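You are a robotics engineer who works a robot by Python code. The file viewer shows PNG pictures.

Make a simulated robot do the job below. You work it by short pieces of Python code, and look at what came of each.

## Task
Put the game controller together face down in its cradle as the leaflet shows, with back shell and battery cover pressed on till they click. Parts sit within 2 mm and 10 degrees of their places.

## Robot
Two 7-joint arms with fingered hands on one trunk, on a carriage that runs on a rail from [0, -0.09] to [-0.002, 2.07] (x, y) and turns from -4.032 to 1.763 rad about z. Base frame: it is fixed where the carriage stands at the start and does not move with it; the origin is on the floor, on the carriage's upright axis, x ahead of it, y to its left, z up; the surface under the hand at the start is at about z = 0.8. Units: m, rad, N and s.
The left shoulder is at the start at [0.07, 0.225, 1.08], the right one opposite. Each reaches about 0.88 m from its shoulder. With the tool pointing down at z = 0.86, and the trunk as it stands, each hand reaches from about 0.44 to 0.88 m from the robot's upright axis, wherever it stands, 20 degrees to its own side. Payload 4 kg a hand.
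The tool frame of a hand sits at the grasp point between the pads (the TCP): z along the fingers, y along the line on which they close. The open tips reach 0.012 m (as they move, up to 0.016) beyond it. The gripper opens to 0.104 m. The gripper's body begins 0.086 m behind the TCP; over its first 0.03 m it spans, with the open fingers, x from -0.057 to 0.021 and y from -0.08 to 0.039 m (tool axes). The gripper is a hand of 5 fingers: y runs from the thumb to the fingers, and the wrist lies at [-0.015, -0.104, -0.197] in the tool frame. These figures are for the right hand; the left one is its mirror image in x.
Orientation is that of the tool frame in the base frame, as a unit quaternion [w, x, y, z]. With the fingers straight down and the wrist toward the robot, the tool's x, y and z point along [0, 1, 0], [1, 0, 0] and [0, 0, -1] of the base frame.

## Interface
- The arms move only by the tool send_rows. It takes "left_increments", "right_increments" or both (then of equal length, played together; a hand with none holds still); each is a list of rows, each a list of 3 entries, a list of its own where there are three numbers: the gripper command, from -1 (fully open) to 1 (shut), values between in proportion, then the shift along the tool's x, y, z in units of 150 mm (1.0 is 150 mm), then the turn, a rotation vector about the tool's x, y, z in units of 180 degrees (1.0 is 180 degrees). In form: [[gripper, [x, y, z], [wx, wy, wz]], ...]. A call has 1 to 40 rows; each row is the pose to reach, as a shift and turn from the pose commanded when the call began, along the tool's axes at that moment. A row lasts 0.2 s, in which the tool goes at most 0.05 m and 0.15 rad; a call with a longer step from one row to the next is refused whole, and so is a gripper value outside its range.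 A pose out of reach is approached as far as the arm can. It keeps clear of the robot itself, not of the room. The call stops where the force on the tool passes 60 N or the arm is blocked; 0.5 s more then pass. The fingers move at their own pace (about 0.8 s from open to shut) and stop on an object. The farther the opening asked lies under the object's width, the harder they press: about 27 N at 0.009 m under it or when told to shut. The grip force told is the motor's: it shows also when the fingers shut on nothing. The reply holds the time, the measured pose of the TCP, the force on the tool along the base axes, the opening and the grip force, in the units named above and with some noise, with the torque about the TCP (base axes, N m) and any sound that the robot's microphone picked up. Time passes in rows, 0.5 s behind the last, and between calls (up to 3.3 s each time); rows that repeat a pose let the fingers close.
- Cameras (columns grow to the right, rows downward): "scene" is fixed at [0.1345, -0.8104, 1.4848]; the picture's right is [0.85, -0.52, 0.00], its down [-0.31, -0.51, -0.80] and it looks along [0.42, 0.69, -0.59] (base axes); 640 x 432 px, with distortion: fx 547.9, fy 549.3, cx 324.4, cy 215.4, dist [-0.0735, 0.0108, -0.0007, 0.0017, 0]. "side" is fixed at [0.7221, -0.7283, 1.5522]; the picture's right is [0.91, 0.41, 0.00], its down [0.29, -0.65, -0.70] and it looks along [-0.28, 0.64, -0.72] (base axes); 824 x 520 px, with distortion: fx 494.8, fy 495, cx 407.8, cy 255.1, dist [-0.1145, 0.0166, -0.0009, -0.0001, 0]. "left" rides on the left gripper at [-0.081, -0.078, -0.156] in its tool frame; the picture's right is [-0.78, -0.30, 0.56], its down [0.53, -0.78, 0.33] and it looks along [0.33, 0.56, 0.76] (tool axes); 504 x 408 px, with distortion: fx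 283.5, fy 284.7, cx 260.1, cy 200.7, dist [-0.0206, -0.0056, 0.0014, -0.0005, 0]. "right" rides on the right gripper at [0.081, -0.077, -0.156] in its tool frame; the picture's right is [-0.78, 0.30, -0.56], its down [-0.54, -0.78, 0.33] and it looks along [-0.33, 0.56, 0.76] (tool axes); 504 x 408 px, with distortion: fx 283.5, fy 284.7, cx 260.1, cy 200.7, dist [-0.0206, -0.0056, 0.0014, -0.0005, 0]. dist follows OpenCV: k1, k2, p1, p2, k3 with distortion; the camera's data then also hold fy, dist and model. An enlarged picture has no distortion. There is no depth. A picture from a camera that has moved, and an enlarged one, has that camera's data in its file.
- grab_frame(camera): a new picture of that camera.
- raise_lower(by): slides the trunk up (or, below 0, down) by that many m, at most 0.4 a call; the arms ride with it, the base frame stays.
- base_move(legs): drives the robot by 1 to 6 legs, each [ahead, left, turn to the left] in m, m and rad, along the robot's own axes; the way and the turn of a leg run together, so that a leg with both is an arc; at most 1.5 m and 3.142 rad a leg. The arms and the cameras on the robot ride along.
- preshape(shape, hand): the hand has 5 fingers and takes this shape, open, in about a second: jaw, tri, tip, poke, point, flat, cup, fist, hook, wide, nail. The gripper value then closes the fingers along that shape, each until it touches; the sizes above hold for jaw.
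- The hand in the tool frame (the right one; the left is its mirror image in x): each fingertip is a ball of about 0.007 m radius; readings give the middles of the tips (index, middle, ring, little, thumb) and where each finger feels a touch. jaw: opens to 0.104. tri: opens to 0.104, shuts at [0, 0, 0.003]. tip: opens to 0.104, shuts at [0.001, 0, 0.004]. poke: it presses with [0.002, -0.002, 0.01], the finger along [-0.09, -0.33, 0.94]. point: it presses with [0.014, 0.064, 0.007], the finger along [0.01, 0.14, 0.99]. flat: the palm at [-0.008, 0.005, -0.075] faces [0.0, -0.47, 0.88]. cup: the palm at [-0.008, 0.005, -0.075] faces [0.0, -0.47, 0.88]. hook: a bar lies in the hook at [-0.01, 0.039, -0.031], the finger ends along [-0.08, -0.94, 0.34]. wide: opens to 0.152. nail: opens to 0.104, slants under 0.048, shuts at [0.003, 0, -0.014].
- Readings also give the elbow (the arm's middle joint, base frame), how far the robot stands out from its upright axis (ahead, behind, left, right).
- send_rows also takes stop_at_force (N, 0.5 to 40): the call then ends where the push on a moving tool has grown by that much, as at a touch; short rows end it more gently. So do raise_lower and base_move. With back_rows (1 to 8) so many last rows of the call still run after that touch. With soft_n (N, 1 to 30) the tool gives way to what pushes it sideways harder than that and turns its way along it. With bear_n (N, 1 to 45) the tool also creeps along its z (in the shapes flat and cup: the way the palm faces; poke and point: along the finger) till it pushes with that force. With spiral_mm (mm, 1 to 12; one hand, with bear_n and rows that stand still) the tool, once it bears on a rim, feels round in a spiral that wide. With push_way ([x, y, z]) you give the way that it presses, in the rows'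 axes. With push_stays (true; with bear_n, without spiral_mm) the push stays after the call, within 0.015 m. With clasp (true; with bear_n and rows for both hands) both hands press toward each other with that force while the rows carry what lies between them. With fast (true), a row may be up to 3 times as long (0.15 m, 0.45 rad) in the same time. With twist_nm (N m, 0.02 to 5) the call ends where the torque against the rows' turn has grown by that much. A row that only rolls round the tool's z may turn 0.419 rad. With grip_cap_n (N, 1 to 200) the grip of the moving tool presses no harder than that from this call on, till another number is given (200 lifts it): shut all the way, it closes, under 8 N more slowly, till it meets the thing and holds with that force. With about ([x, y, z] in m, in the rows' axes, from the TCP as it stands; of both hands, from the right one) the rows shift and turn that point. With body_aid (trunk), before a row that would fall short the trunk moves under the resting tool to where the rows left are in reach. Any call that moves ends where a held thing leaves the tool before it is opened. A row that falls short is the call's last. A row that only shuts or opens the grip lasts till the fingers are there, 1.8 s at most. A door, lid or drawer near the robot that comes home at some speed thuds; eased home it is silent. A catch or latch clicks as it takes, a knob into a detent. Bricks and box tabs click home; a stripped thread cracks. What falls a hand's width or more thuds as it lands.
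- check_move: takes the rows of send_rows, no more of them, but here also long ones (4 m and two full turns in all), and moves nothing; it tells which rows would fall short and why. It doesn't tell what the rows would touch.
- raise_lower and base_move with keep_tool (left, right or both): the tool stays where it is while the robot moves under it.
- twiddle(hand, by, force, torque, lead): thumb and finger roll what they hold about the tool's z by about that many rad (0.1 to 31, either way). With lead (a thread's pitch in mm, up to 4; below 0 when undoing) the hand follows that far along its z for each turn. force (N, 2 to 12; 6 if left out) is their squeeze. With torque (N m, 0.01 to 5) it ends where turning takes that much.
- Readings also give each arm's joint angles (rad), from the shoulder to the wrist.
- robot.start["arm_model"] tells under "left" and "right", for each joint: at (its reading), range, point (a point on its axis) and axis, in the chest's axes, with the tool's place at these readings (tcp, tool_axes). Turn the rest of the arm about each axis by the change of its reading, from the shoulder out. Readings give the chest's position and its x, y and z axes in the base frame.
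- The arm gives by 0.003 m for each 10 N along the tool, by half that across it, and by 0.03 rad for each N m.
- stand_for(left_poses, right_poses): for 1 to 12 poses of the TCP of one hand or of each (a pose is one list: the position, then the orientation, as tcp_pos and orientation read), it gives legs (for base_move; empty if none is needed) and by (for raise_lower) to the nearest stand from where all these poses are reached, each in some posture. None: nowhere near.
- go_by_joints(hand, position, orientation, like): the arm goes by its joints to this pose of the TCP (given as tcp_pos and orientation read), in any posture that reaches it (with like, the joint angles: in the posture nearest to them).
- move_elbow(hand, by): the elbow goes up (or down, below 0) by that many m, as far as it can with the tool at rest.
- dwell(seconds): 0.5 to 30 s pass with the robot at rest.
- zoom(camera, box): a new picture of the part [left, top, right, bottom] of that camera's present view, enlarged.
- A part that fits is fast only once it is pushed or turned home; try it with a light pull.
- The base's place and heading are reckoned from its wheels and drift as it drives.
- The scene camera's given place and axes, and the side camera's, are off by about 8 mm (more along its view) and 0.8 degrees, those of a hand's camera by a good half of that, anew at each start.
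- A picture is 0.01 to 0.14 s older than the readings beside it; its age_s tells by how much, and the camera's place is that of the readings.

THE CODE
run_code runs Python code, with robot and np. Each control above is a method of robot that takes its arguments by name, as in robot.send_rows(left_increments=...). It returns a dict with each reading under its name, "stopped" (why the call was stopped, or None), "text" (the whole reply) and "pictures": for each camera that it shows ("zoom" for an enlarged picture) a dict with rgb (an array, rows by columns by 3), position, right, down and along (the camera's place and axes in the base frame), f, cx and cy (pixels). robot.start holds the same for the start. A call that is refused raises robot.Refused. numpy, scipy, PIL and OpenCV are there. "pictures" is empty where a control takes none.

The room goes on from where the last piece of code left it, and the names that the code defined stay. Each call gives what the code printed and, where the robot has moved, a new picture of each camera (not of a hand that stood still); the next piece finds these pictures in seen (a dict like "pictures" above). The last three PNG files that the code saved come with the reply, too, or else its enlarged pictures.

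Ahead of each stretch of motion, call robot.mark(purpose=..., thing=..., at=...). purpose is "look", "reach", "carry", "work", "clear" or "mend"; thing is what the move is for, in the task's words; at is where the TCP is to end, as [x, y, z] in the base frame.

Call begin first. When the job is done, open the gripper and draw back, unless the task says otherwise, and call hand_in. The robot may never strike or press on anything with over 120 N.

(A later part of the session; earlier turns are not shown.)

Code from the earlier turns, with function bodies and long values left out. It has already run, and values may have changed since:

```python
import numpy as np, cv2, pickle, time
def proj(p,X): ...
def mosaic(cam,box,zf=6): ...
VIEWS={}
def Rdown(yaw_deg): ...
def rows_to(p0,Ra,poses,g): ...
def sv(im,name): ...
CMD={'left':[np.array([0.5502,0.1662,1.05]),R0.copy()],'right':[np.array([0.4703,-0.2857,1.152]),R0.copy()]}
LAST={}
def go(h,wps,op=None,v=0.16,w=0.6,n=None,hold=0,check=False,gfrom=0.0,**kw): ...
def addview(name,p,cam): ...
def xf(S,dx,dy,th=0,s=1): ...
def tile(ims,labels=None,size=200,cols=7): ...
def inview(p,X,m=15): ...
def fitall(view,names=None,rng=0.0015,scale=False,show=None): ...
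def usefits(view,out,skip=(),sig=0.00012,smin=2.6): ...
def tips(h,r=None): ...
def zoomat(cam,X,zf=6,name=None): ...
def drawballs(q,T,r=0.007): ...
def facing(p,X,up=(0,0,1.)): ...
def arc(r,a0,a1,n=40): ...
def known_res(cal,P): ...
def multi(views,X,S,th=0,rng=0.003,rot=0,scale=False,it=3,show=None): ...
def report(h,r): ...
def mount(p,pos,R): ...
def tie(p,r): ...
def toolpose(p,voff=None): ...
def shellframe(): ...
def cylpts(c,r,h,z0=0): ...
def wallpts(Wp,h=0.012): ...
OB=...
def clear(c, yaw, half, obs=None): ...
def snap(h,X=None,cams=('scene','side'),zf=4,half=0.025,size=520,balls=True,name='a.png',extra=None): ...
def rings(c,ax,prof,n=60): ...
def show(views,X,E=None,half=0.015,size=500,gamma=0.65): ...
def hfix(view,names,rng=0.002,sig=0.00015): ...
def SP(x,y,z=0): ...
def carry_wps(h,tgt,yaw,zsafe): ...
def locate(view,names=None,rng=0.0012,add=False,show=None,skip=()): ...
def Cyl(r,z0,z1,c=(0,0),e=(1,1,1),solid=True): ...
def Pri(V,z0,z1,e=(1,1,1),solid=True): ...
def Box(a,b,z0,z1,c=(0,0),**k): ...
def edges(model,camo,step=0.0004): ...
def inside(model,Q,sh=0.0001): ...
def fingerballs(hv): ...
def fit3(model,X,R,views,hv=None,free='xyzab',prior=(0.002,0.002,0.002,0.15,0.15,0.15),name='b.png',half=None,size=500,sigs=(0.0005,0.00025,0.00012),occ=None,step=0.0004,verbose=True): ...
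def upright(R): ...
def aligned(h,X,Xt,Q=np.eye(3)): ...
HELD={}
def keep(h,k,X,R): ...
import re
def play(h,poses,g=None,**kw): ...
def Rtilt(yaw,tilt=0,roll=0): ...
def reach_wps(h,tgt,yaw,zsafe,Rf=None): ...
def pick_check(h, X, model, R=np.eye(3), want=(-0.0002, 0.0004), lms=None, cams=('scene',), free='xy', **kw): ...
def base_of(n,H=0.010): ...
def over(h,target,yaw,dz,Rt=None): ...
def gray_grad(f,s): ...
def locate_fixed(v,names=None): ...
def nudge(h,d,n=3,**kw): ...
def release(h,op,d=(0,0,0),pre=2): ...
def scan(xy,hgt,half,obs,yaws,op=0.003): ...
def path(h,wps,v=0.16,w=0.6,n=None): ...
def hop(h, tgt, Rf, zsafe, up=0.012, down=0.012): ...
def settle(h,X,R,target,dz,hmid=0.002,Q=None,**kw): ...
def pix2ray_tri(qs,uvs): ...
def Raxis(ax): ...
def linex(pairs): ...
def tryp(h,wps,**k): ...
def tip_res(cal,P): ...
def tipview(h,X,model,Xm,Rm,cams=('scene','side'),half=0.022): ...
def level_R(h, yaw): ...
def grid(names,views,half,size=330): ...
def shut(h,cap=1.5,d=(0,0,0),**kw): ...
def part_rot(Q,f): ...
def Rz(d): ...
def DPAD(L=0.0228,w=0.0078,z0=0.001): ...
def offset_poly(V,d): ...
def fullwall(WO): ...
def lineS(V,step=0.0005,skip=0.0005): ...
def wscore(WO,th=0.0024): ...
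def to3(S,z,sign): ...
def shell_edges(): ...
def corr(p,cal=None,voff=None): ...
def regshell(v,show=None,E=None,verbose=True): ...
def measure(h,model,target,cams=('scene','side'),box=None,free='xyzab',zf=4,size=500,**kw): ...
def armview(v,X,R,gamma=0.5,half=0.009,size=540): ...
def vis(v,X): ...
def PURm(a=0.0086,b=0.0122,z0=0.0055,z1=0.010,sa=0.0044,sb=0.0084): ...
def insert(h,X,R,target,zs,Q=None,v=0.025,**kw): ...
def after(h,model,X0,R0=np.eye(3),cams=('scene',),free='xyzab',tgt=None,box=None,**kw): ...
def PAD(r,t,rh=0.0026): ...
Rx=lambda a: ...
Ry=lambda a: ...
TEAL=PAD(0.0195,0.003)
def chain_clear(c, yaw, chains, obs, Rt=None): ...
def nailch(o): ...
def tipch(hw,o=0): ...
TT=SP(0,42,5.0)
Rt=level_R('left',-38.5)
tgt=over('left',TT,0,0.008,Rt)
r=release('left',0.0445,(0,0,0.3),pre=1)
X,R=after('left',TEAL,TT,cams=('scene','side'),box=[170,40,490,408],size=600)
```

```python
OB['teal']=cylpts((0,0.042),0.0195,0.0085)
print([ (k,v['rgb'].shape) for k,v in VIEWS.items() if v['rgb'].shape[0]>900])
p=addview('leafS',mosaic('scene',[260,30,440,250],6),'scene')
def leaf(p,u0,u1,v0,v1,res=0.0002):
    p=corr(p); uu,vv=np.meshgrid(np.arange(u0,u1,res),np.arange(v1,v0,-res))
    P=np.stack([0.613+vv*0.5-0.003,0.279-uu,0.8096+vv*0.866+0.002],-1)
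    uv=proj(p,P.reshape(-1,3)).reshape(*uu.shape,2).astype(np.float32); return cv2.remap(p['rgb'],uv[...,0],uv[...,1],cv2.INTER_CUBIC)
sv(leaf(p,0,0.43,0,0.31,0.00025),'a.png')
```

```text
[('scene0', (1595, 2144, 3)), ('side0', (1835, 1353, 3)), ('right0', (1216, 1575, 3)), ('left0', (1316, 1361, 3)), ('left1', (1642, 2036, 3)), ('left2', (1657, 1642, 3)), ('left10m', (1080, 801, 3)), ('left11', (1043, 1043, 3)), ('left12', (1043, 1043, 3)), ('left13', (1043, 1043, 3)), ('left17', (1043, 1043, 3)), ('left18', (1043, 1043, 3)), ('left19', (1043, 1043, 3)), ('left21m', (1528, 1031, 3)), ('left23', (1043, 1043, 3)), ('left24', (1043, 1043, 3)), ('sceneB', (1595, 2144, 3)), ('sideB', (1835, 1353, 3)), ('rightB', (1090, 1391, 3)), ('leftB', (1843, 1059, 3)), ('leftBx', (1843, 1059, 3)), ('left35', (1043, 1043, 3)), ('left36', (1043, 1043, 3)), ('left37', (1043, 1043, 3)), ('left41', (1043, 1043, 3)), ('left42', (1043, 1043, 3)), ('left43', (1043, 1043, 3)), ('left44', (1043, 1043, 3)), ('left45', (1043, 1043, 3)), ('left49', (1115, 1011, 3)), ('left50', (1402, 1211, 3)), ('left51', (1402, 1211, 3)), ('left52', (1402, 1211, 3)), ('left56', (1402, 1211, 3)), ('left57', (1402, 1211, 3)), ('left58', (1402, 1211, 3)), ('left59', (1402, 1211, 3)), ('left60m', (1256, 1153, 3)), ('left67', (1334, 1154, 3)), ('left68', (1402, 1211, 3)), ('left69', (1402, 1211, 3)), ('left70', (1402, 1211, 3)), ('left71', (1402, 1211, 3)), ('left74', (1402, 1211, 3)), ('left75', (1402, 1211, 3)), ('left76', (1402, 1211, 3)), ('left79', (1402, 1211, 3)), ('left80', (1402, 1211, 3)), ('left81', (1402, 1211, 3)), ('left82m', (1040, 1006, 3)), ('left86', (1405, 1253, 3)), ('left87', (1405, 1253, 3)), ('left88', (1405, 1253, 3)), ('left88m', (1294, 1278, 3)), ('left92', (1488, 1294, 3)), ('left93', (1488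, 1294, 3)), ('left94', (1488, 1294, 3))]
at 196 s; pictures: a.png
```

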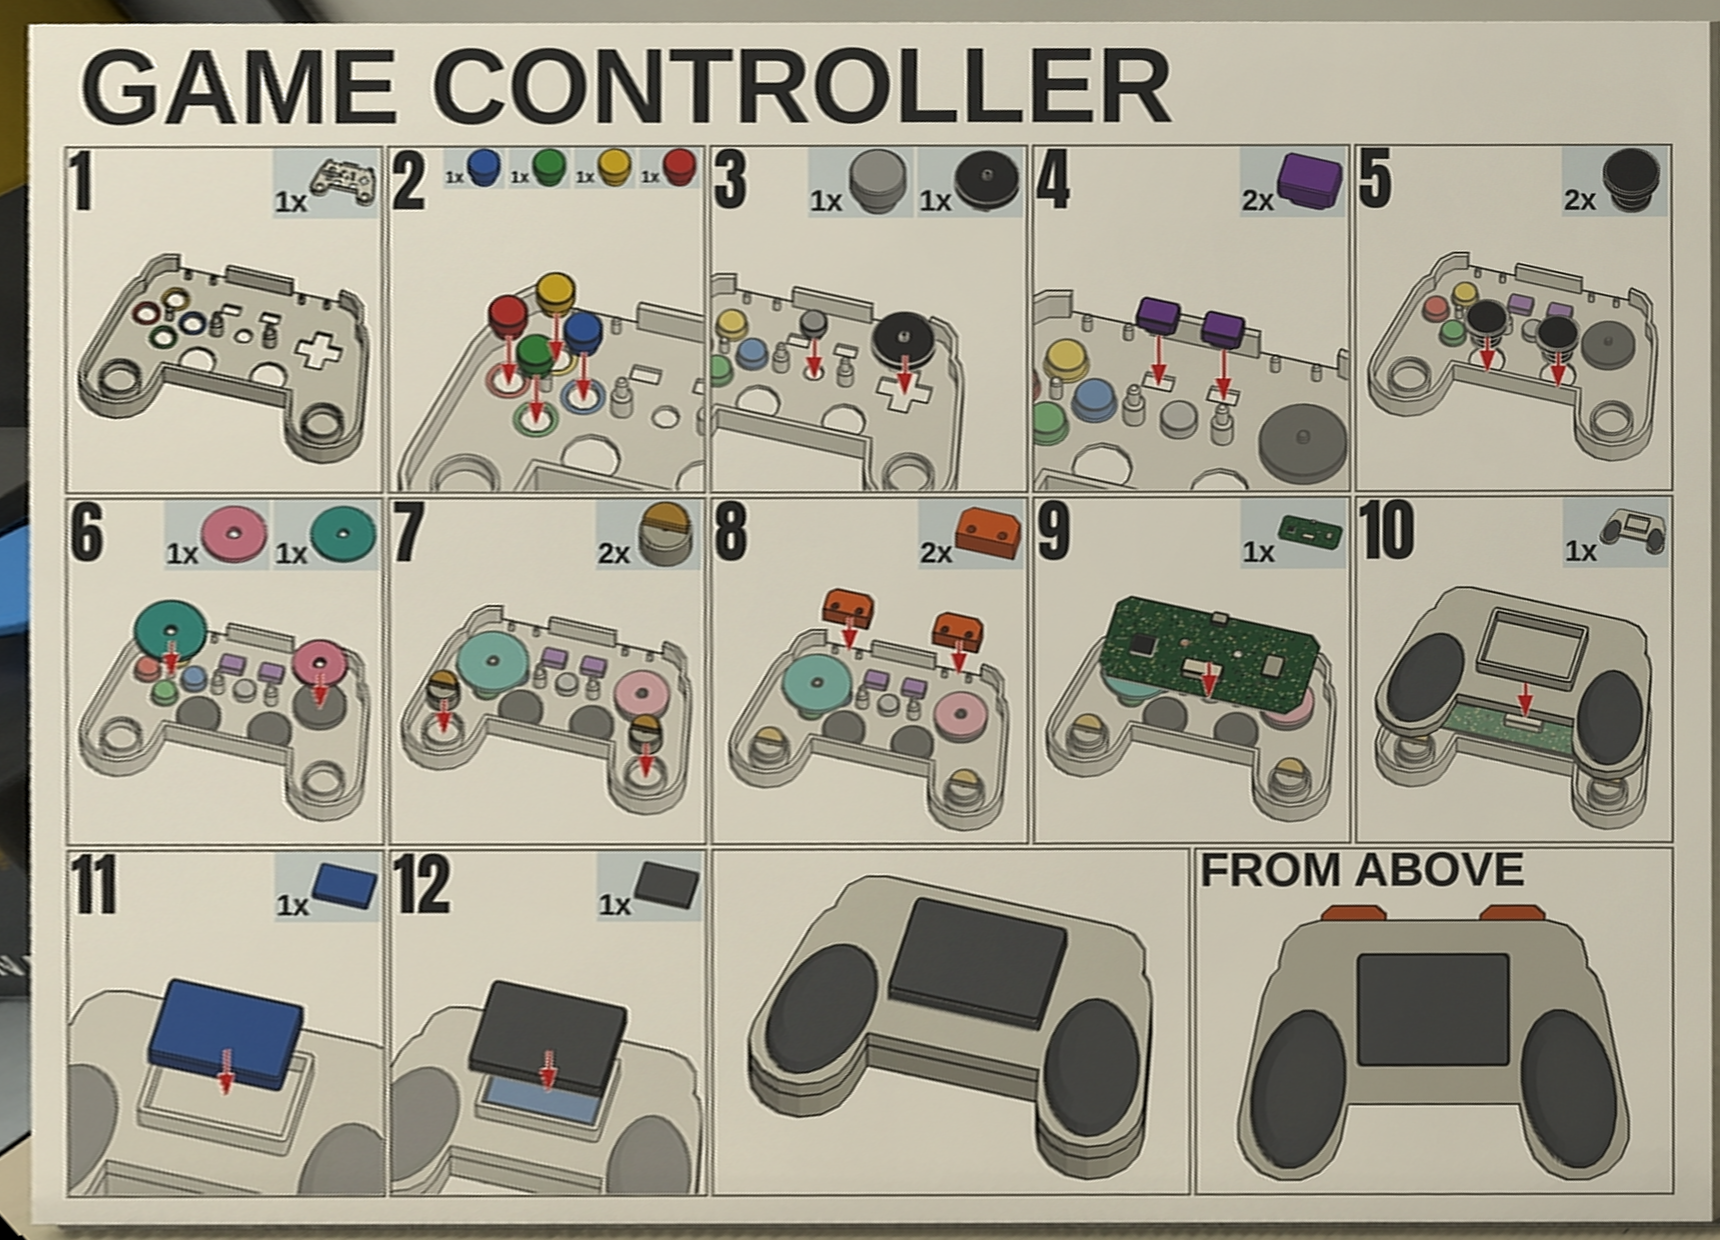

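```python
M1=np.array([0.35,-0.128,0.8096]); M2=np.array([0.575,-0.27,0.8096])
for c in ['scene','side']: zoomat(c,M1+[0,0,0.008],6,c+'M1'); zoomat(c,M2+[0,0,0.008],6,c+'M2')
for X in [M1,M2]: print([(v,round(vis(v,X)[1],1)) for v in VIEWS if vis(v,X)[0] and v[:4] in('left','righ')])
a=show(['sceneM1','sideM1','left81','left76'],M1+[0,0,0.008],half=0.02,size=450); b=show(['sceneM2','sideM2','right0','rightB'],M2+[0,0,0.008],half=0.02,size=450)
sv(np.vstack([a,b]),'a.png')
```

```text
[('left2', np.float64(4.9)), ('leftB', np.float64(3.8)), ('leftBx', np.float64(3.8)), ('left68', np.float64(4.7)), ('left69', np.float64(4.8)), ('left70', np.float64(4.8)), ('left71', np.float64(4.8)), ('left74', np.float64(4.6)), ('left75', np.float64(4.8)), ('left76', np.float64(4.8)), ('left79', np.float64(4.8)), ('left80', np.float64(5.0)), ('left81', np.float64(5.0))]
[('right0', np.float64(3.2)), ('left1', np.float64(2.3)), ('left2', np.float64(2.6)), ('rightB', np.float64(2.4)), ('leftB', np.float64(2.6)), ('leftBx', np.float64(2.6)), ('left56', np.float64(2.8)), ('left57', np.float64(2.8)), ('left58', np.float64(2.9)), ('left59', np.float64(2.9)), ('left67', np.float64(3.0)), ('left68', np.float64(3.1)), ('left69', np.float64(3.1)), ('left70', np.float64(3.1)), ('left71', np.float64(3.1)), ('left74', np.float64(2.8)), ('left75', np.float64(2.8)), ('left76', np.float64(2.8))]
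at 196 s; pictures: a.png
```

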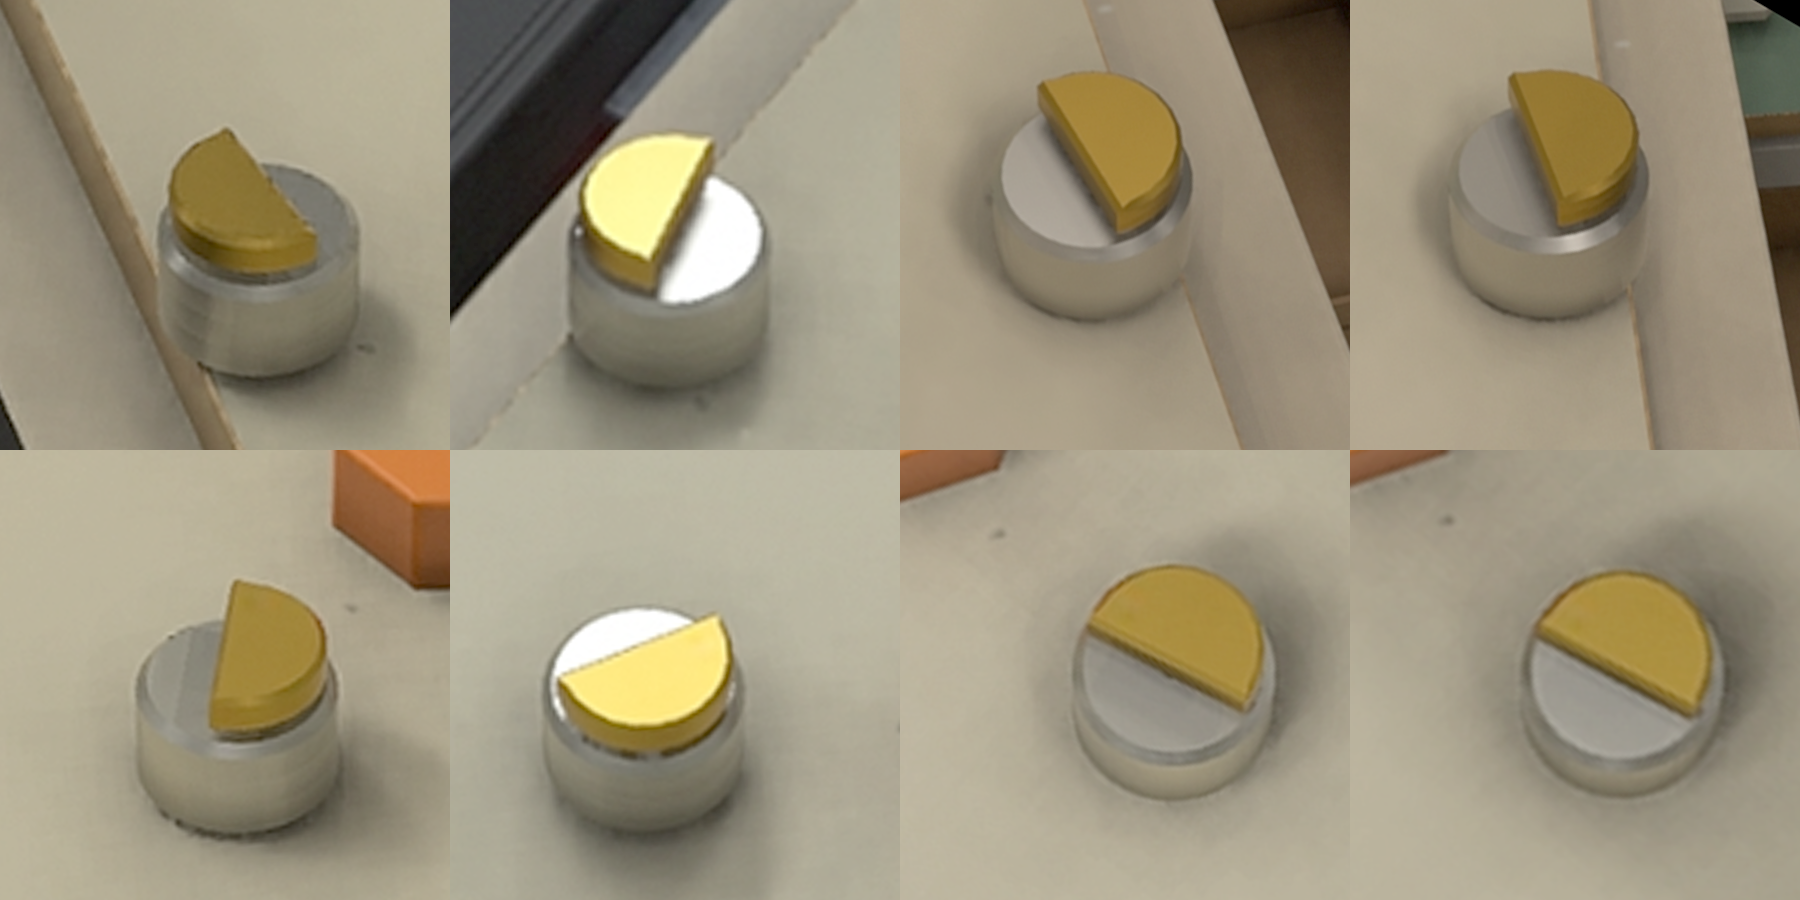

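```python
def MOTm(hb=0.0105,z0=0.012,z1=0.0158,rw=0.008,fx=-0.001,rb=0.009):
    a0=np.arccos(fx/rw); V=[[rw*np.cos(a),rw*np.sin(a)] for a in np.linspace(-a0,a0,13)]
    return [Cyl(rb,0.0005,hb),Pri(V,z0,z1,e=(1,1,0))]
MOT=MOTm()
XM1,RM1=fit3(MOT,[0.351,-0.128,0.8096],Rz(180),['sceneM1','sideM1','left81','left76'],free='xyzc',size=450,name='a.png',prior=(0.003,0.003,0.001,0.1,0.1,0.5),sigs=(0.001,0.0005,0.00025,0.00012))
XM2,RM2=fit3(MOT,[0.576,-0.271,0.8096],Rz(-45),['sceneM2','sideM2','right0'],free='xyzc',size=450,name='b.png',prior=(0.003,0.003,0.001,0.1,0.1,0.5),sigs=(0.001,0.0005,0.00025,0.00012))
```

```text
fit X [ 0.3519 -0.1321  0.8095] axis [0. 0. 1.] tilt 0.0 yaw -168.3 scores [(386, 2.08), (399, 2.29), (390, 1.9), (396, 2.02)]
fit X [ 0.5731 -0.2737  0.8103] axis [0. 0. 1.] tilt 0.0 yaw -45.9 scores [(378, 1.84), (409, 2.22), (376, 2.27)]
at 196 s; pictures: a.png, b.png
```

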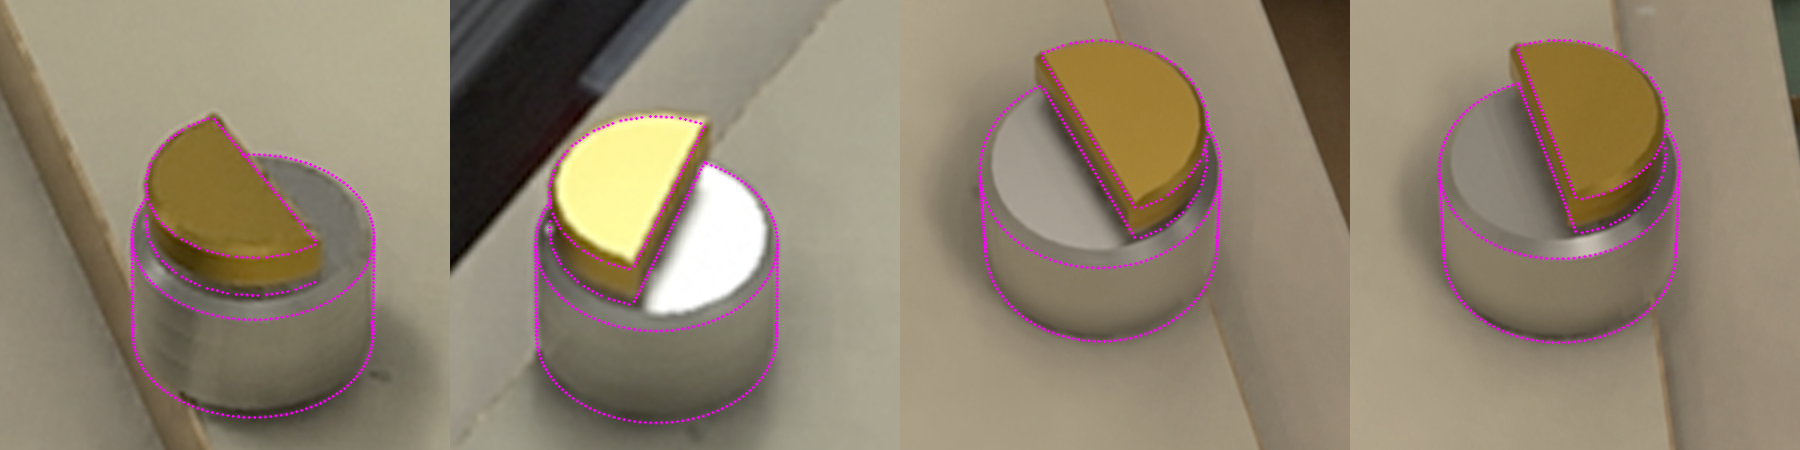

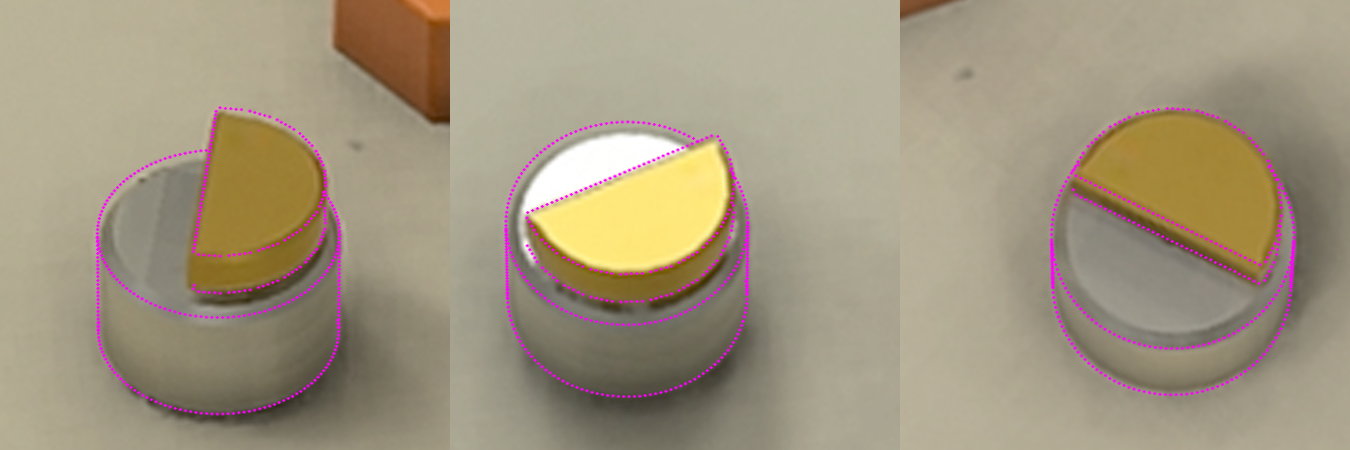

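```python
def mind(c,Rt,chains,obs):
    m=9;nn=''
    for nm,ch in chains.items():
        ch=np.array(ch,float)*1e-3; Pp=np.vstack([ch[i]*(1-t)+ch[i+1]*t for i in range(len(ch)-1) for t in np.linspace(0,1,8)])
        W=c+Pp[:,:3]@Rt.T
        for n,O in obs.items():
            O=O[np.linalg.norm(O[:,:2]-c[:2],axis=1)<0.06]
            if len(O):
                d=(np.linalg.norm(O[:,None]-W[None],axis=2)-Pp[:,3]).min()
                if d<m: m,nn=d,nm+'-'+n
    return m,nn
def lowest(xy,Rt,chains,obs):
    lo,hi=0.011,0.035
    for i in range(7):
        z=(lo+hi)/2; m,n=mind(np.array([*xy,z]),Rt,chains,obs)
        if m<0: lo=z; nn=n
        else: hi=z
    return hi*1e3,locals().get('nn','')
for sy in (1,-1):
    print('ring',sy)
    for yw in range(-150,181,15):
        a,n=lowest((-0.049,0.057*sy),Rdown(yw),tipch(9),OB); b,n2=lowest((-0.049,0.057*sy),Rdown(yw),tipch(9,2.5),OB)
        print('  ',yw,'motor bottom above floor: closed %.1f (%s) open %.1f (%s)'%(a-3.6-9.3,n,b-3.6-9.3,n2))
sv(np.hstack([show([v],SP(-49,57,4),half=0.028,size=600) for v in ['left81','left76','left94']]),'a.png')
```

```text
ring 1
   -150 motor bottom above floor: closed 10.3 (idx-wallL) open 11.0 (idx-wallL)
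   -135 motor bottom above floor: closed 10.7 (idx-wallL) open 11.0 (idx-wallL)
   -120 motor bottom above floor: closed 11.0 (idx-wallL) open 11.4 (thb-wallL)
   -105 motor bottom above floor: closed 11.2 (thb-wallL) open 11.0 (thb-wallL)
   -90 motor bottom above floor: closed 11.0 (idx-wallL) open 11.2 (thb-wallL)
   -75 motor bottom above floor: closed 10.5 (thb-wallL) open 11.4 (thb-wallL)
   -60 motor bottom above floor: closed 9.2 (thb-wallL) open 11.4 (thb-wallL)
   -45 motor bottom above floor: closed 7.3 (thb-wallL) open 11.4 (thb-wallL)
   -30 motor bottom above floor: closed 7.8 (thb-wallL) open 11.4 (thb-wallL)
   -15 motor bottom above floor: closed 9.9 (thb-wallL) open 11.4 (thb-wallL)
   0 motor bottom above floor: closed 10.7 (thb-wallL) open 11.4 (thb-wallL)
   15 motor bottom above floor: closed 10.8 (thb-wallL) open 11.4 (thb-wallL)
   30 motor bottom above floor: closed 11.0 (thb-wallL) open 11.2 (thb-wallL)
   45 motor bottom above floor: closed 11.2 (thb-wallL) open 11.2 (thb-wallL)
   60 motor bottom above floor: closed 11.4 (thb-wallL) open 11.2 (idx-wallL)
   75 motor bottom above floor: closed 11.4 (thb-wallL) open 11.0 (idx-wallL)
   90 motor bottom above floor: closed 11.4 (thb-wallL) open 11.0 (idx-wallL)
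   105 motor bottom above floor: closed 10.5 (thb-wallL) open 11.4 (thb-wallL)
   120 motor bottom above floor: closed 8.2 (idx-wallL) open 11.2 (idx-wallL)
   135 motor bottom above floor: closed 6.4 (idx-wallL) open 10.8 (idx-wallL)
   150 motor bottom above floor: closed 6.9 (idx-wallL) open 11.0 (idx-wallL)
   165 motor bottom above floor: closed 8.6 (idx-wallL) open 11.2 (idx-wallL)
   180 motor bottom above floor: closed 9.7 (idx-wallL) open 11.2 (idx-wallL)
ring -1
   -150 motor bottom above floor: closed 6.7 (idx-wallR) open 11.0 (idx-wallR)
   -135 motor bottom above floor: closed 6.5 (idx-wallR) open 11.0 (idx-wallR)
   -120 motor bottom above floor: closed 7.8 (idx-wallR) open 11.2 (idx-wallR)
   -105 motor bottom above floor: closed 10.5 (thb-wallR) open 11.4 (thb-wallR)
   -90 motor bottom above floor: closed 11.4 (thb-wallR) open 11.0 (idx-wallR)
   -75 motor bottom above floor: closed 11.4 (thb-wallR) open 10.8 (idx-wallR)
   -60 motor bottom above floor: closed 11.4 (thb-wallR) open 11.2 (idx-wallR)
   -45 motor bottom above floor: closed 11.2 (thb-wallR) open 11.2 (thb-wallR)
   -30 motor bottom above floor: closed 11.0 (thb-wallR) open 11.2 (thb-wallR)
   -15 motor bottom above floor: closed 10.8 (thb-wallR) open 11.4 (thb-wallR)
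   0 motor bottom above floor: closed 10.7 (thb-wallR) open 11.4 (thb-wallR)
   15 motor bottom above floor: closed 9.9 (thb-wallR) open 11.4 (thb-wallR)
   30 motor bottom above floor: closed 7.8 (thb-wallR) open 11.4 (thb-wallR)
   45 motor bottom above floor: closed 7.3 (thb-wallR) open 11.4 (thb-wallR)
   60 motor bottom above floor: closed 9.2 (thb-wallR) open 11.4 (thb-wallR)
   75 motor bottom above floor: closed 10.5 (thb-wallR) open 11.4 (thb-wallR)
   90 motor bottom above floor: closed 11.0 (thb-wallR) open 11.2 (thb-wallR)
   105 motor bottom above floor: closed 11.2 (thb-wallR) open 11.0 (thb-wallR)
   120 motor bottom above floor: closed 11.2 (idx-wallR) open 11.4 (thb-wallR)
   135 motor bottom above floor: closed 10.7 (idx-wallR) open 11.0 (idx-wallR)
   150 motor bottom above floor: closed 10.5 (idx-wallR) open 11.0 (idx-wallR)
   165 motor bottom above floor: closed 10.1 (idx-wallR) open 11.2 (idx-wallR)
   180 motor bottom above floor: closed 10.1 (idx-wallR) open 11.2 (idx-wallR)
at 196 s; pictures: a.png
```

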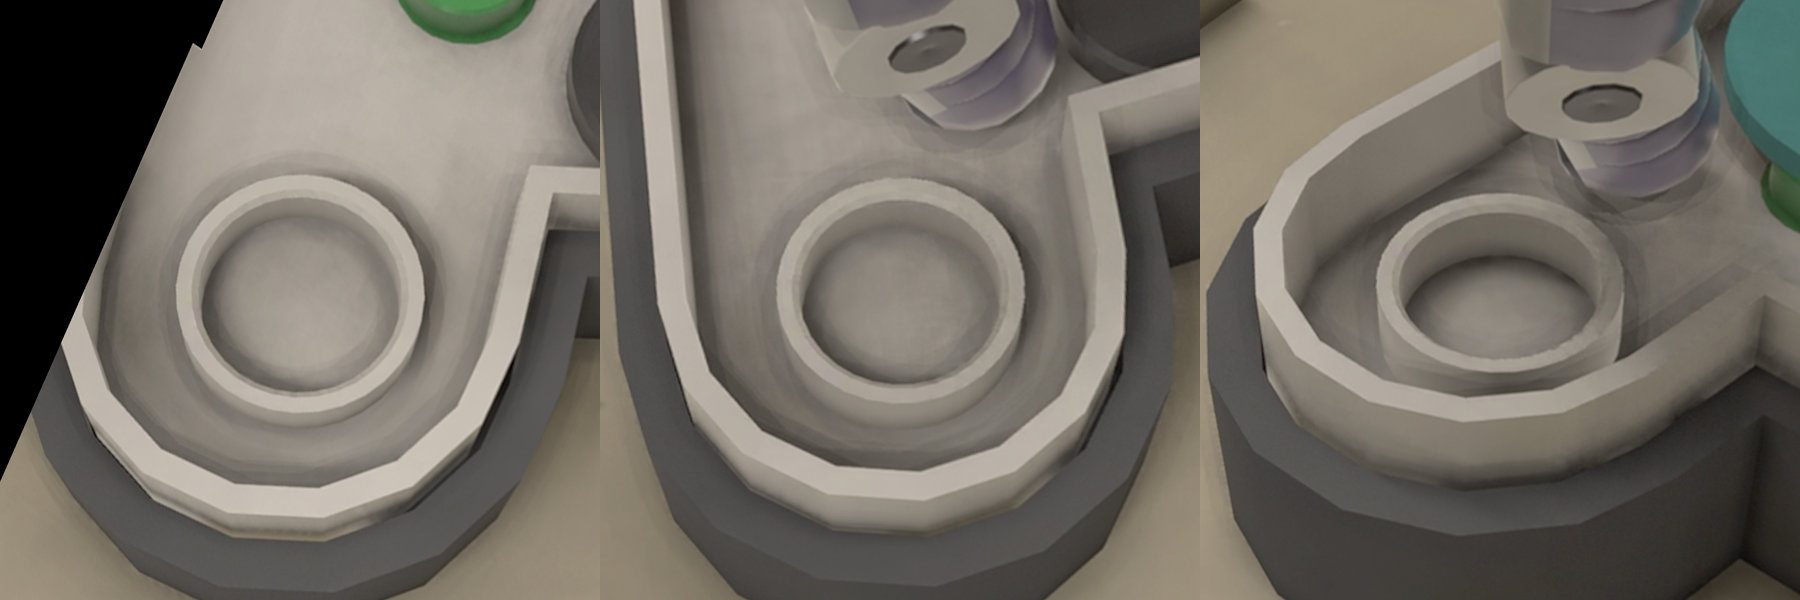

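```python
def rowsfor(h,wps,g=0.5,**k): return rows_to(*CMD[h],path(h,wps,**k),g)
def chk(h,poses):
    rows=rows_to(*CMD[h],[(np.array(p,float),Rdown(R) if np.isscalar(R) else R) for p,R in poses],0.5)
    return robot.check_move(**{h+'_increments':rows})['text'].split('\n')[0]
for yw in (-128,-135,-142):
    P=[([0.47,-0.03,0.872],-42),([0.41,-0.08,0.872],-90),([0.352,-0.132,0.86],yw),([0.352,-0.132,0.8227],yw),([0.352,-0.132,0.865],yw),([0.38,-0.128,0.872],yw+56),([0.41,-0.124,0.872],yw+112),([0.431,-0.121,0.865],yw+168),([0.431,-0.121,0.848],yw+168)]
    print(yw,chk('left',P))
print({i:(np.round(j['range'],2)) for i,j in enumerate(robot.start['arm_model']['left']['joints'])} if 'joints' in robot.start['arm_model']['left'] else robot.start['arm_model']['left'].keys())
```

```text
-128 every row is in reach
-135 every row is in reach
-142 every row is in reach
dict_keys(['at', 'range', 'point', 'axis', 'slides', 'tcp', 'tool_axes'])
at 196 s; pictures: scene, side
```

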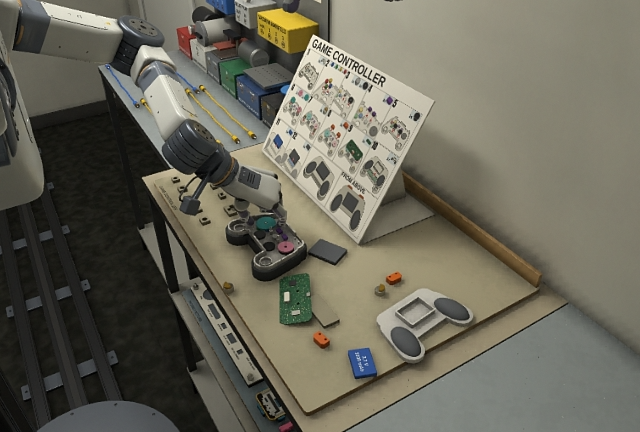

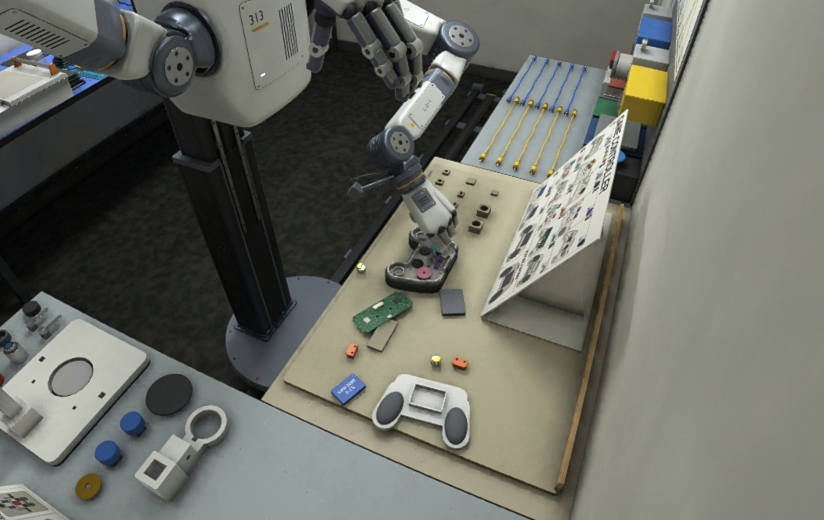

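```python
Rp=Rdown(-131)
tgt=XM1+[0,0,0.0129]-Rp@np.array([-0.0004,-0.0001,0]); print(tgt)
robot.mark(purpose='reach',thing='first rumble motor',at=tgt.tolist())
r=go('left',hop('left',tgt,Rp,0.870,up=0.018,down=0.018),op=0.030,gfrom=0.15,hold=2,check=True)
if r: d=pick_check('left',XM1,MOT,RM1,want=(-0.0004,-0.0001),cams=('scene','side'),half=0.028)
```

```text
[ 0.3521 -0.1324  0.8224]
t=200.5 left cmd [ 0.3521 -0.1324  0.8224] yaw -131.0 meas-cmd mm [ 1.3 -0.3  0.6] rot mrad [ 0.   0.  -1.3] F [0.2, 0.1, -0.7] open 0.0313 grip 0.0 stopped None 
    tips mm [ 0.1 21.9  3.8] [  0.4 -23.3   3.3] q [1.257, 0.072, -1.89, 1.463, 1.897, -0.829, -1.129] chest z 1.2498
    >> left_mean force: [0.05, 0.18, -0.27] | right_mean force: [-0.37, -0.2, 0.11]
fit X [ 0.3522 -0.1323  0.8095] axis [0. 0. 1.] tilt 0.0 yaw -168.3 scores [(402, 1.64)]
view 95 part in tool mm [-1.13  0.1  13.49] seen-known [ 0.33 -0.22  0.  ] tcp [ 0.3531 -0.1329  0.823 ] shift mm [-0.69  0.34  0.  ]
at 201 s; pictures: scene, left, side, a.png
```

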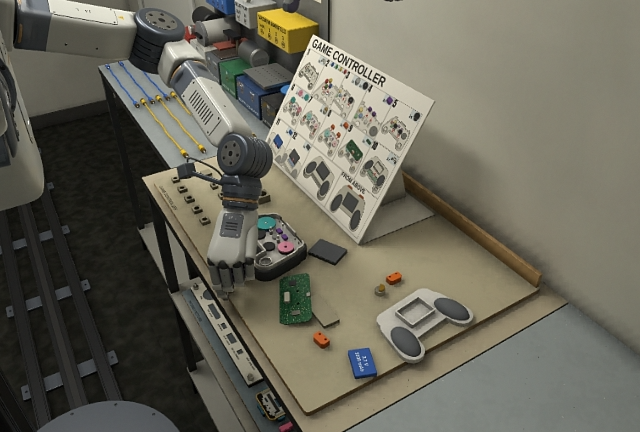

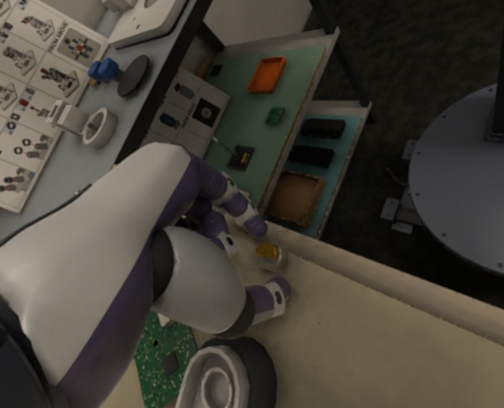

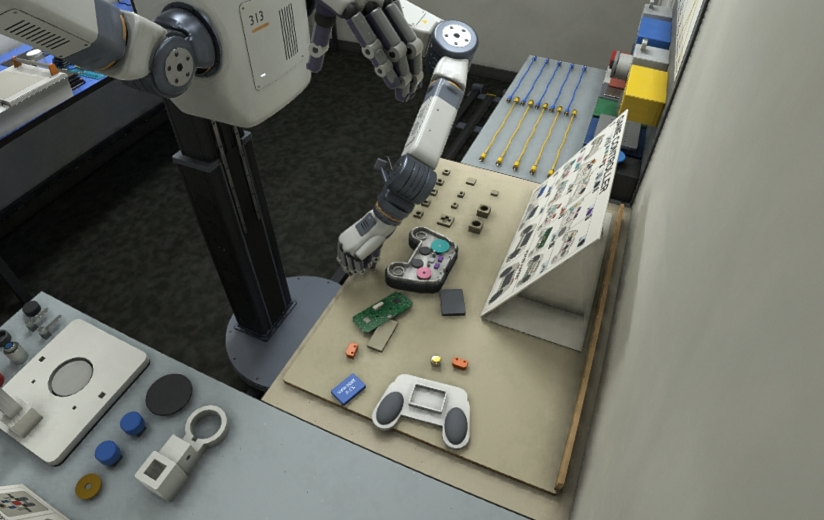

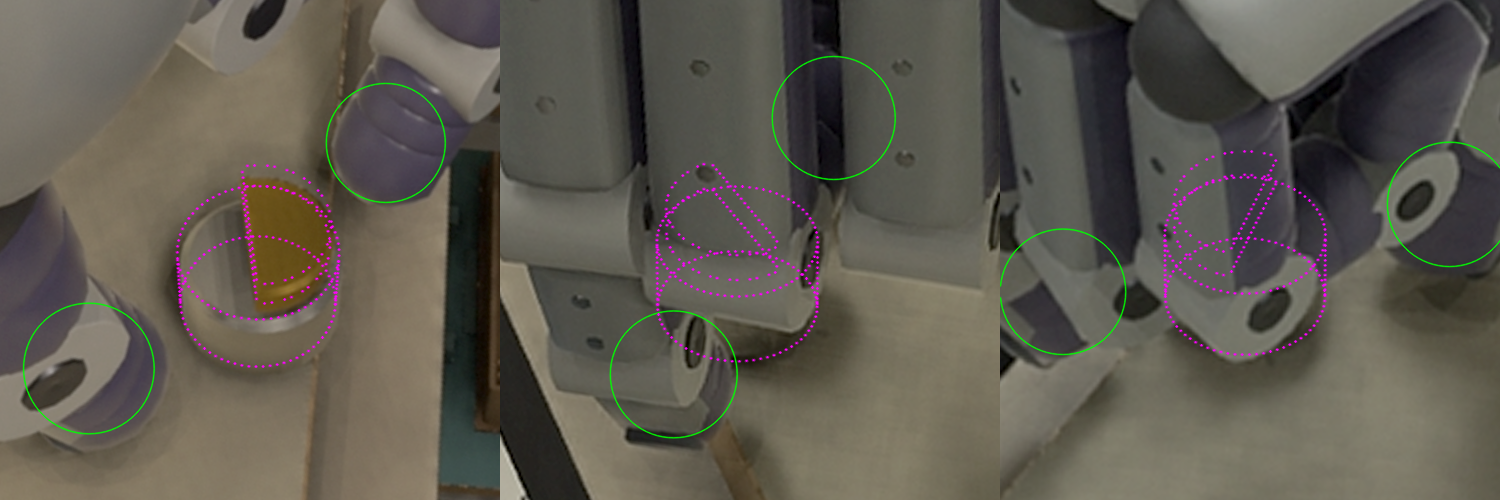

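```python
def fitms(model,X,R,views,offs,**kw):
    import io,contextlib
    out=[]; name=kw.pop('name','b.png')
    for o in offs:
        f=io.StringIO()
        with contextlib.redirect_stdout(f): Xi,Ri=fit3(model,np.array(X)+np.array(o)*1e-3,R,views,name=None,**kw)
        sc=re.findall(r'\((\d+), ([\d.]+)\)',f.getvalue()); s=sum(int(a)*float(b) for a,b in sc)/max(1,sum(int(a) for a,b in sc)); out.append((s,Xi,Ri))
    out.sort(key=lambda a:-a[0]); print([(round(s,2),((Xi-X)*1e3).round(1).tolist()) for s,Xi,_ in out])
    kw['sigs']=(0.00012,); return fit3(model,out[0][1],out[0][2],views,name=name,**kw)
G5=[(0,0,0),(1.5,0,0),(-1.5,0,0),(0,1.5,0),(0,-1.5,0)]
p=addview('left95m',mosaic('left',[130,190,330,408],4),'left'); tie(p,LAST['r']); regshell('left95m')
Xh,Rh=fitms(MOT,XM1,RM1,['left95m'],G5,hv='left95m',free='xyc',size=700)
t,Rt=toolpose(p); print(t,Rt.T@(Xh-t)*1e3)
Xh,Rh=fitms(MOT,XM1,RM1,['left95'],G5,hv='left95',free='xyc',size=700,name='a.png')
t,Rt=toolpose(VIEWS['left95']); print(t,Rt.T@(Xh-t)*1e3)
```

```text
left95m edges 143 / 223 med err 0.11 x [ 0.23  0.13 -0.84  0.06 -1.28  0.01] tcp [ 0.3532 -0.1342  0.823 ]
[(2.17, [-0.0, 0.3, 0.0]), (2.16, [-0.0, 0.3, 0.0]), (2.16, [-0.0, 0.3, 0.0]), (1.65, [0.5, -1.5, 0.0]), (1.65, [0.5, -1.5, 0.0])]
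fit X [ 0.3518 -0.1317  0.8095] axis [0. 0. 1.] tilt 0.0 yaw -166.0 scores [(399, 2.18)]
[ 0.3532 -0.1342  0.823 ] [-2.6247 -0.9855 13.504 ]
[(2.04, [-0.1, 1.5, 0.0]), (2.04, [-0.1, 1.5, 0.0]), (2.04, [-0.1, 1.5, 0.0]), (1.65, [0.3, -0.2, 0.0]), (1.64, [0.3, -0.2, 0.0])]
fit X [ 0.3518 -0.1305  0.8095] axis [0. 0. 1.] tilt 0.0 yaw -167.5 scores [(400, 2.05)]
[ 0.3531 -0.1329  0.823 ] [-2.5872 -0.9672 13.4946]
at 201 s; pictures: b.png, a.png
```

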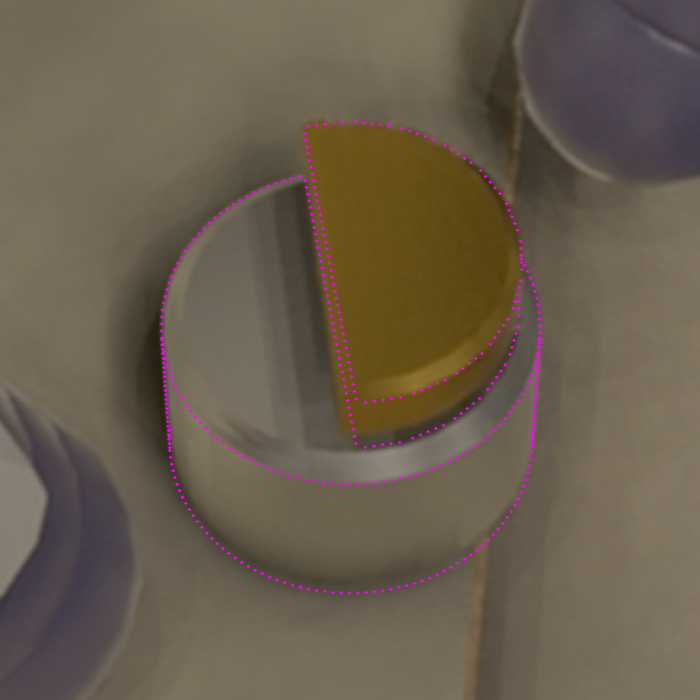

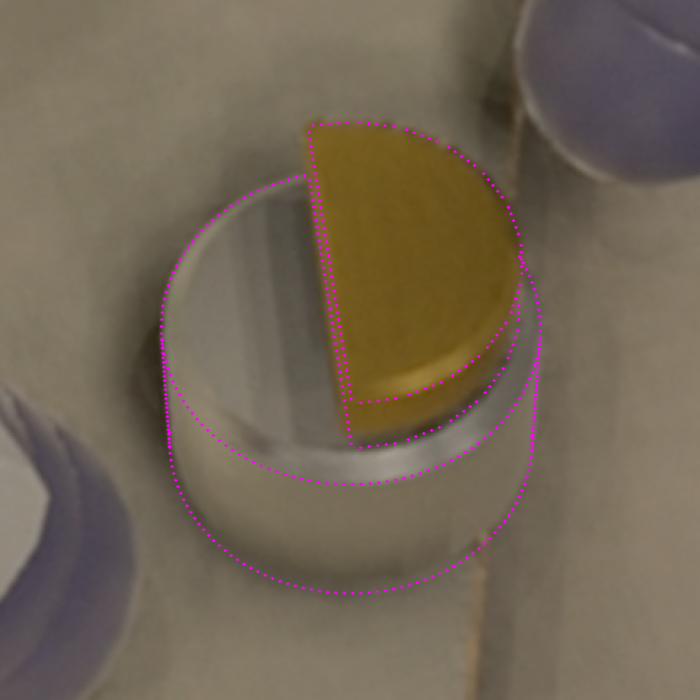

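```python
Rt=CMD['left'][1]; d=Rt@np.array([-0.0021,-0.0008,0]); d[2]=-0.0006
r=nudge('left',d*1e3,3)
k=snap('left',XM1+[0,0,0.008],cams=(),name=None,zf=3)
Xh,Rh=fitms(MOT,XM1,RM1,[f'left{k}'],G5,hv=f'left{k}',free='xyc',size=700,half=0.025)
t,Rt=toolpose(VIEWS[f'left{k}']); print(t,Rt.T@(Xh-t)*1e3)
```

```text
t=201.2 left cmd [ 0.351  -0.1304  0.8218] yaw -131.0 meas-cmd mm [ 1.9 -1.   1.1] rot mrad [ 0.   0.  -1.3] F [0.6, 0.0, 1.0] open 0.0313 grip 0.1 stopped None 
    tips mm [ 0.1 21.9  3.8] [  0.4 -23.3   3.3] q [1.255, 0.077, -1.892, 1.468, 1.894, -0.827, -1.129] chest z 1.2499
    >> left_touch: [-, -, -, -, [-0.0035, -0.0252, 0.0122]]
snap 96 tcp [ 0.3528 -0.1316  0.8226]
[(2.03, [0.0, 0.9, 0.0]), (2.02, [0.0, 0.9, 0.0]), (2.02, [0.0, 0.9, 0.0]), (1.62, [0.5, -0.9, 0.0]), (1.61, [0.5, -1.0, 0.0])]
fit X [ 0.3519 -0.1312  0.8095] axis [0. 0. 1.] tilt 0.0 yaw -167.2 scores [(401, 2.03)]
[ 0.3528 -0.1316  0.8226] [-0.9333  0.3199 13.1234]
at 201 s; pictures: scene, side, b.png
```

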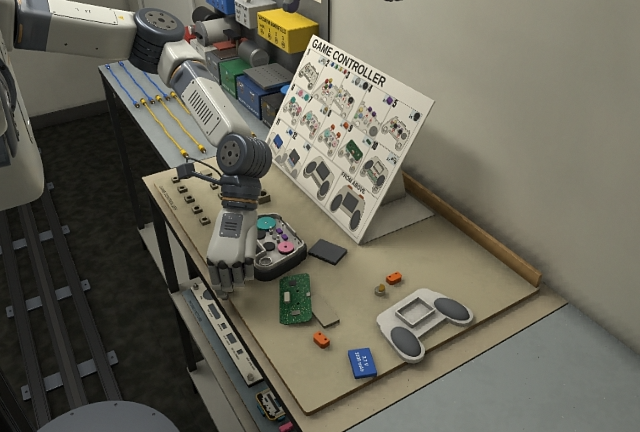

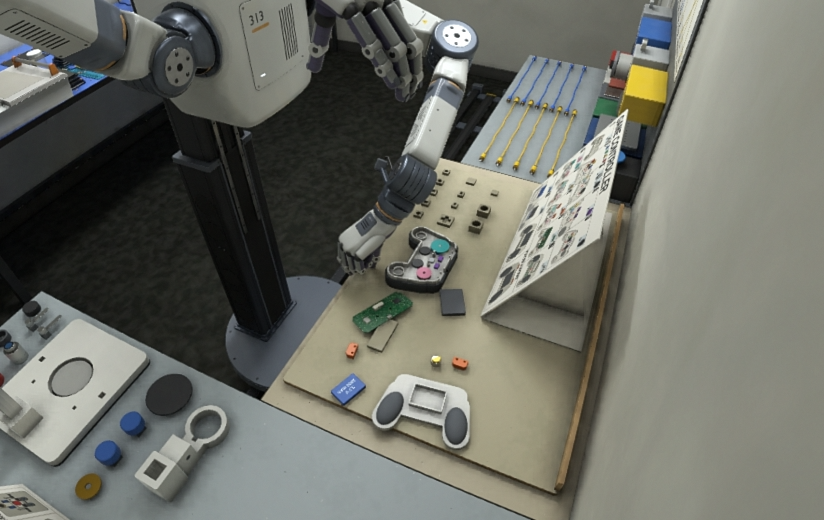

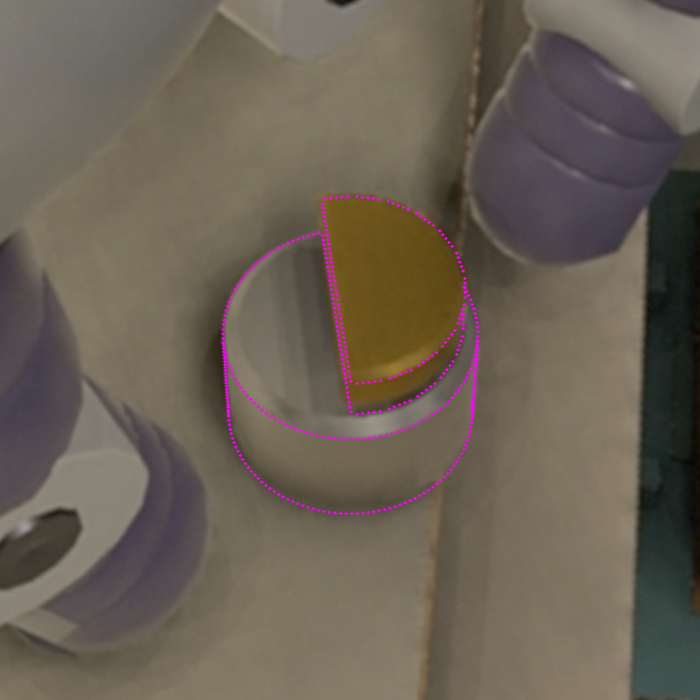

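```python
d=CMD['left'][1]@np.array([0,0.0003,0]); d[2]=0.0006
r=shut('left',1.5,d)
k=snap('left',XM1+[0,0,0.008],cams=(),name=None,zf=3)
X,R=fitms(MOT,XM1+[0,0.0005,0],RM1,[f'left{k}'],G5,hv=f'left{k}',free='xyabc',size=700,half=0.025,prior=(0.002,0.002,0.001,0.05,0.05,0.1))
keep('left',k,X,R); print(HELD['left'][0]*1e3)
```

```text
t=203.1 left cmd [ 0.3508 -0.1306  0.8224] yaw -131.0 meas-cmd mm [ 0.7 -0.1  0.6] rot mrad [ 1.9 -0.7 -1.3] F [-0.1, 0.2, 0.3] open 0.0139 grip 1.6 stopped None 
    tips mm [ 0.4 13.4  2.9] [  0.  -15.6   3.4] q [1.257, 0.079, -1.894, 1.473, 1.892, -0.826, -1.126] chest z 1.2498
    >> left_mean force: [0.39, 0.08, 0.39] | left_touch: [[-0.0004, 0.0077, 0.0037], -, -, -, [0.0002, -0.0092, 0.0027]] | right_mean force: [-0.17, 0.08, -0.03]
snap 97 tcp [ 0.3515 -0.1308  0.8226]
[(2.07, [-0.1, 1.1, 0.0]), (2.06, [-0.1, 1.1, 0.0]), (1.67, [-0.1, -0.8, 0.0]), (1.64, [0.4, -0.7, 0.0]), (1.63, [0.4, -0.7, 0.0])]
fit X [ 0.3517 -0.1305  0.8095] axis [0.026 0.03  0.999] tilt 2.3 yaw -167.7 scores [(319, 2.07)]
[ 0.0047 -0.3863 13.096 ]
at 203 s; pictures: scene, left, side, b.png
```

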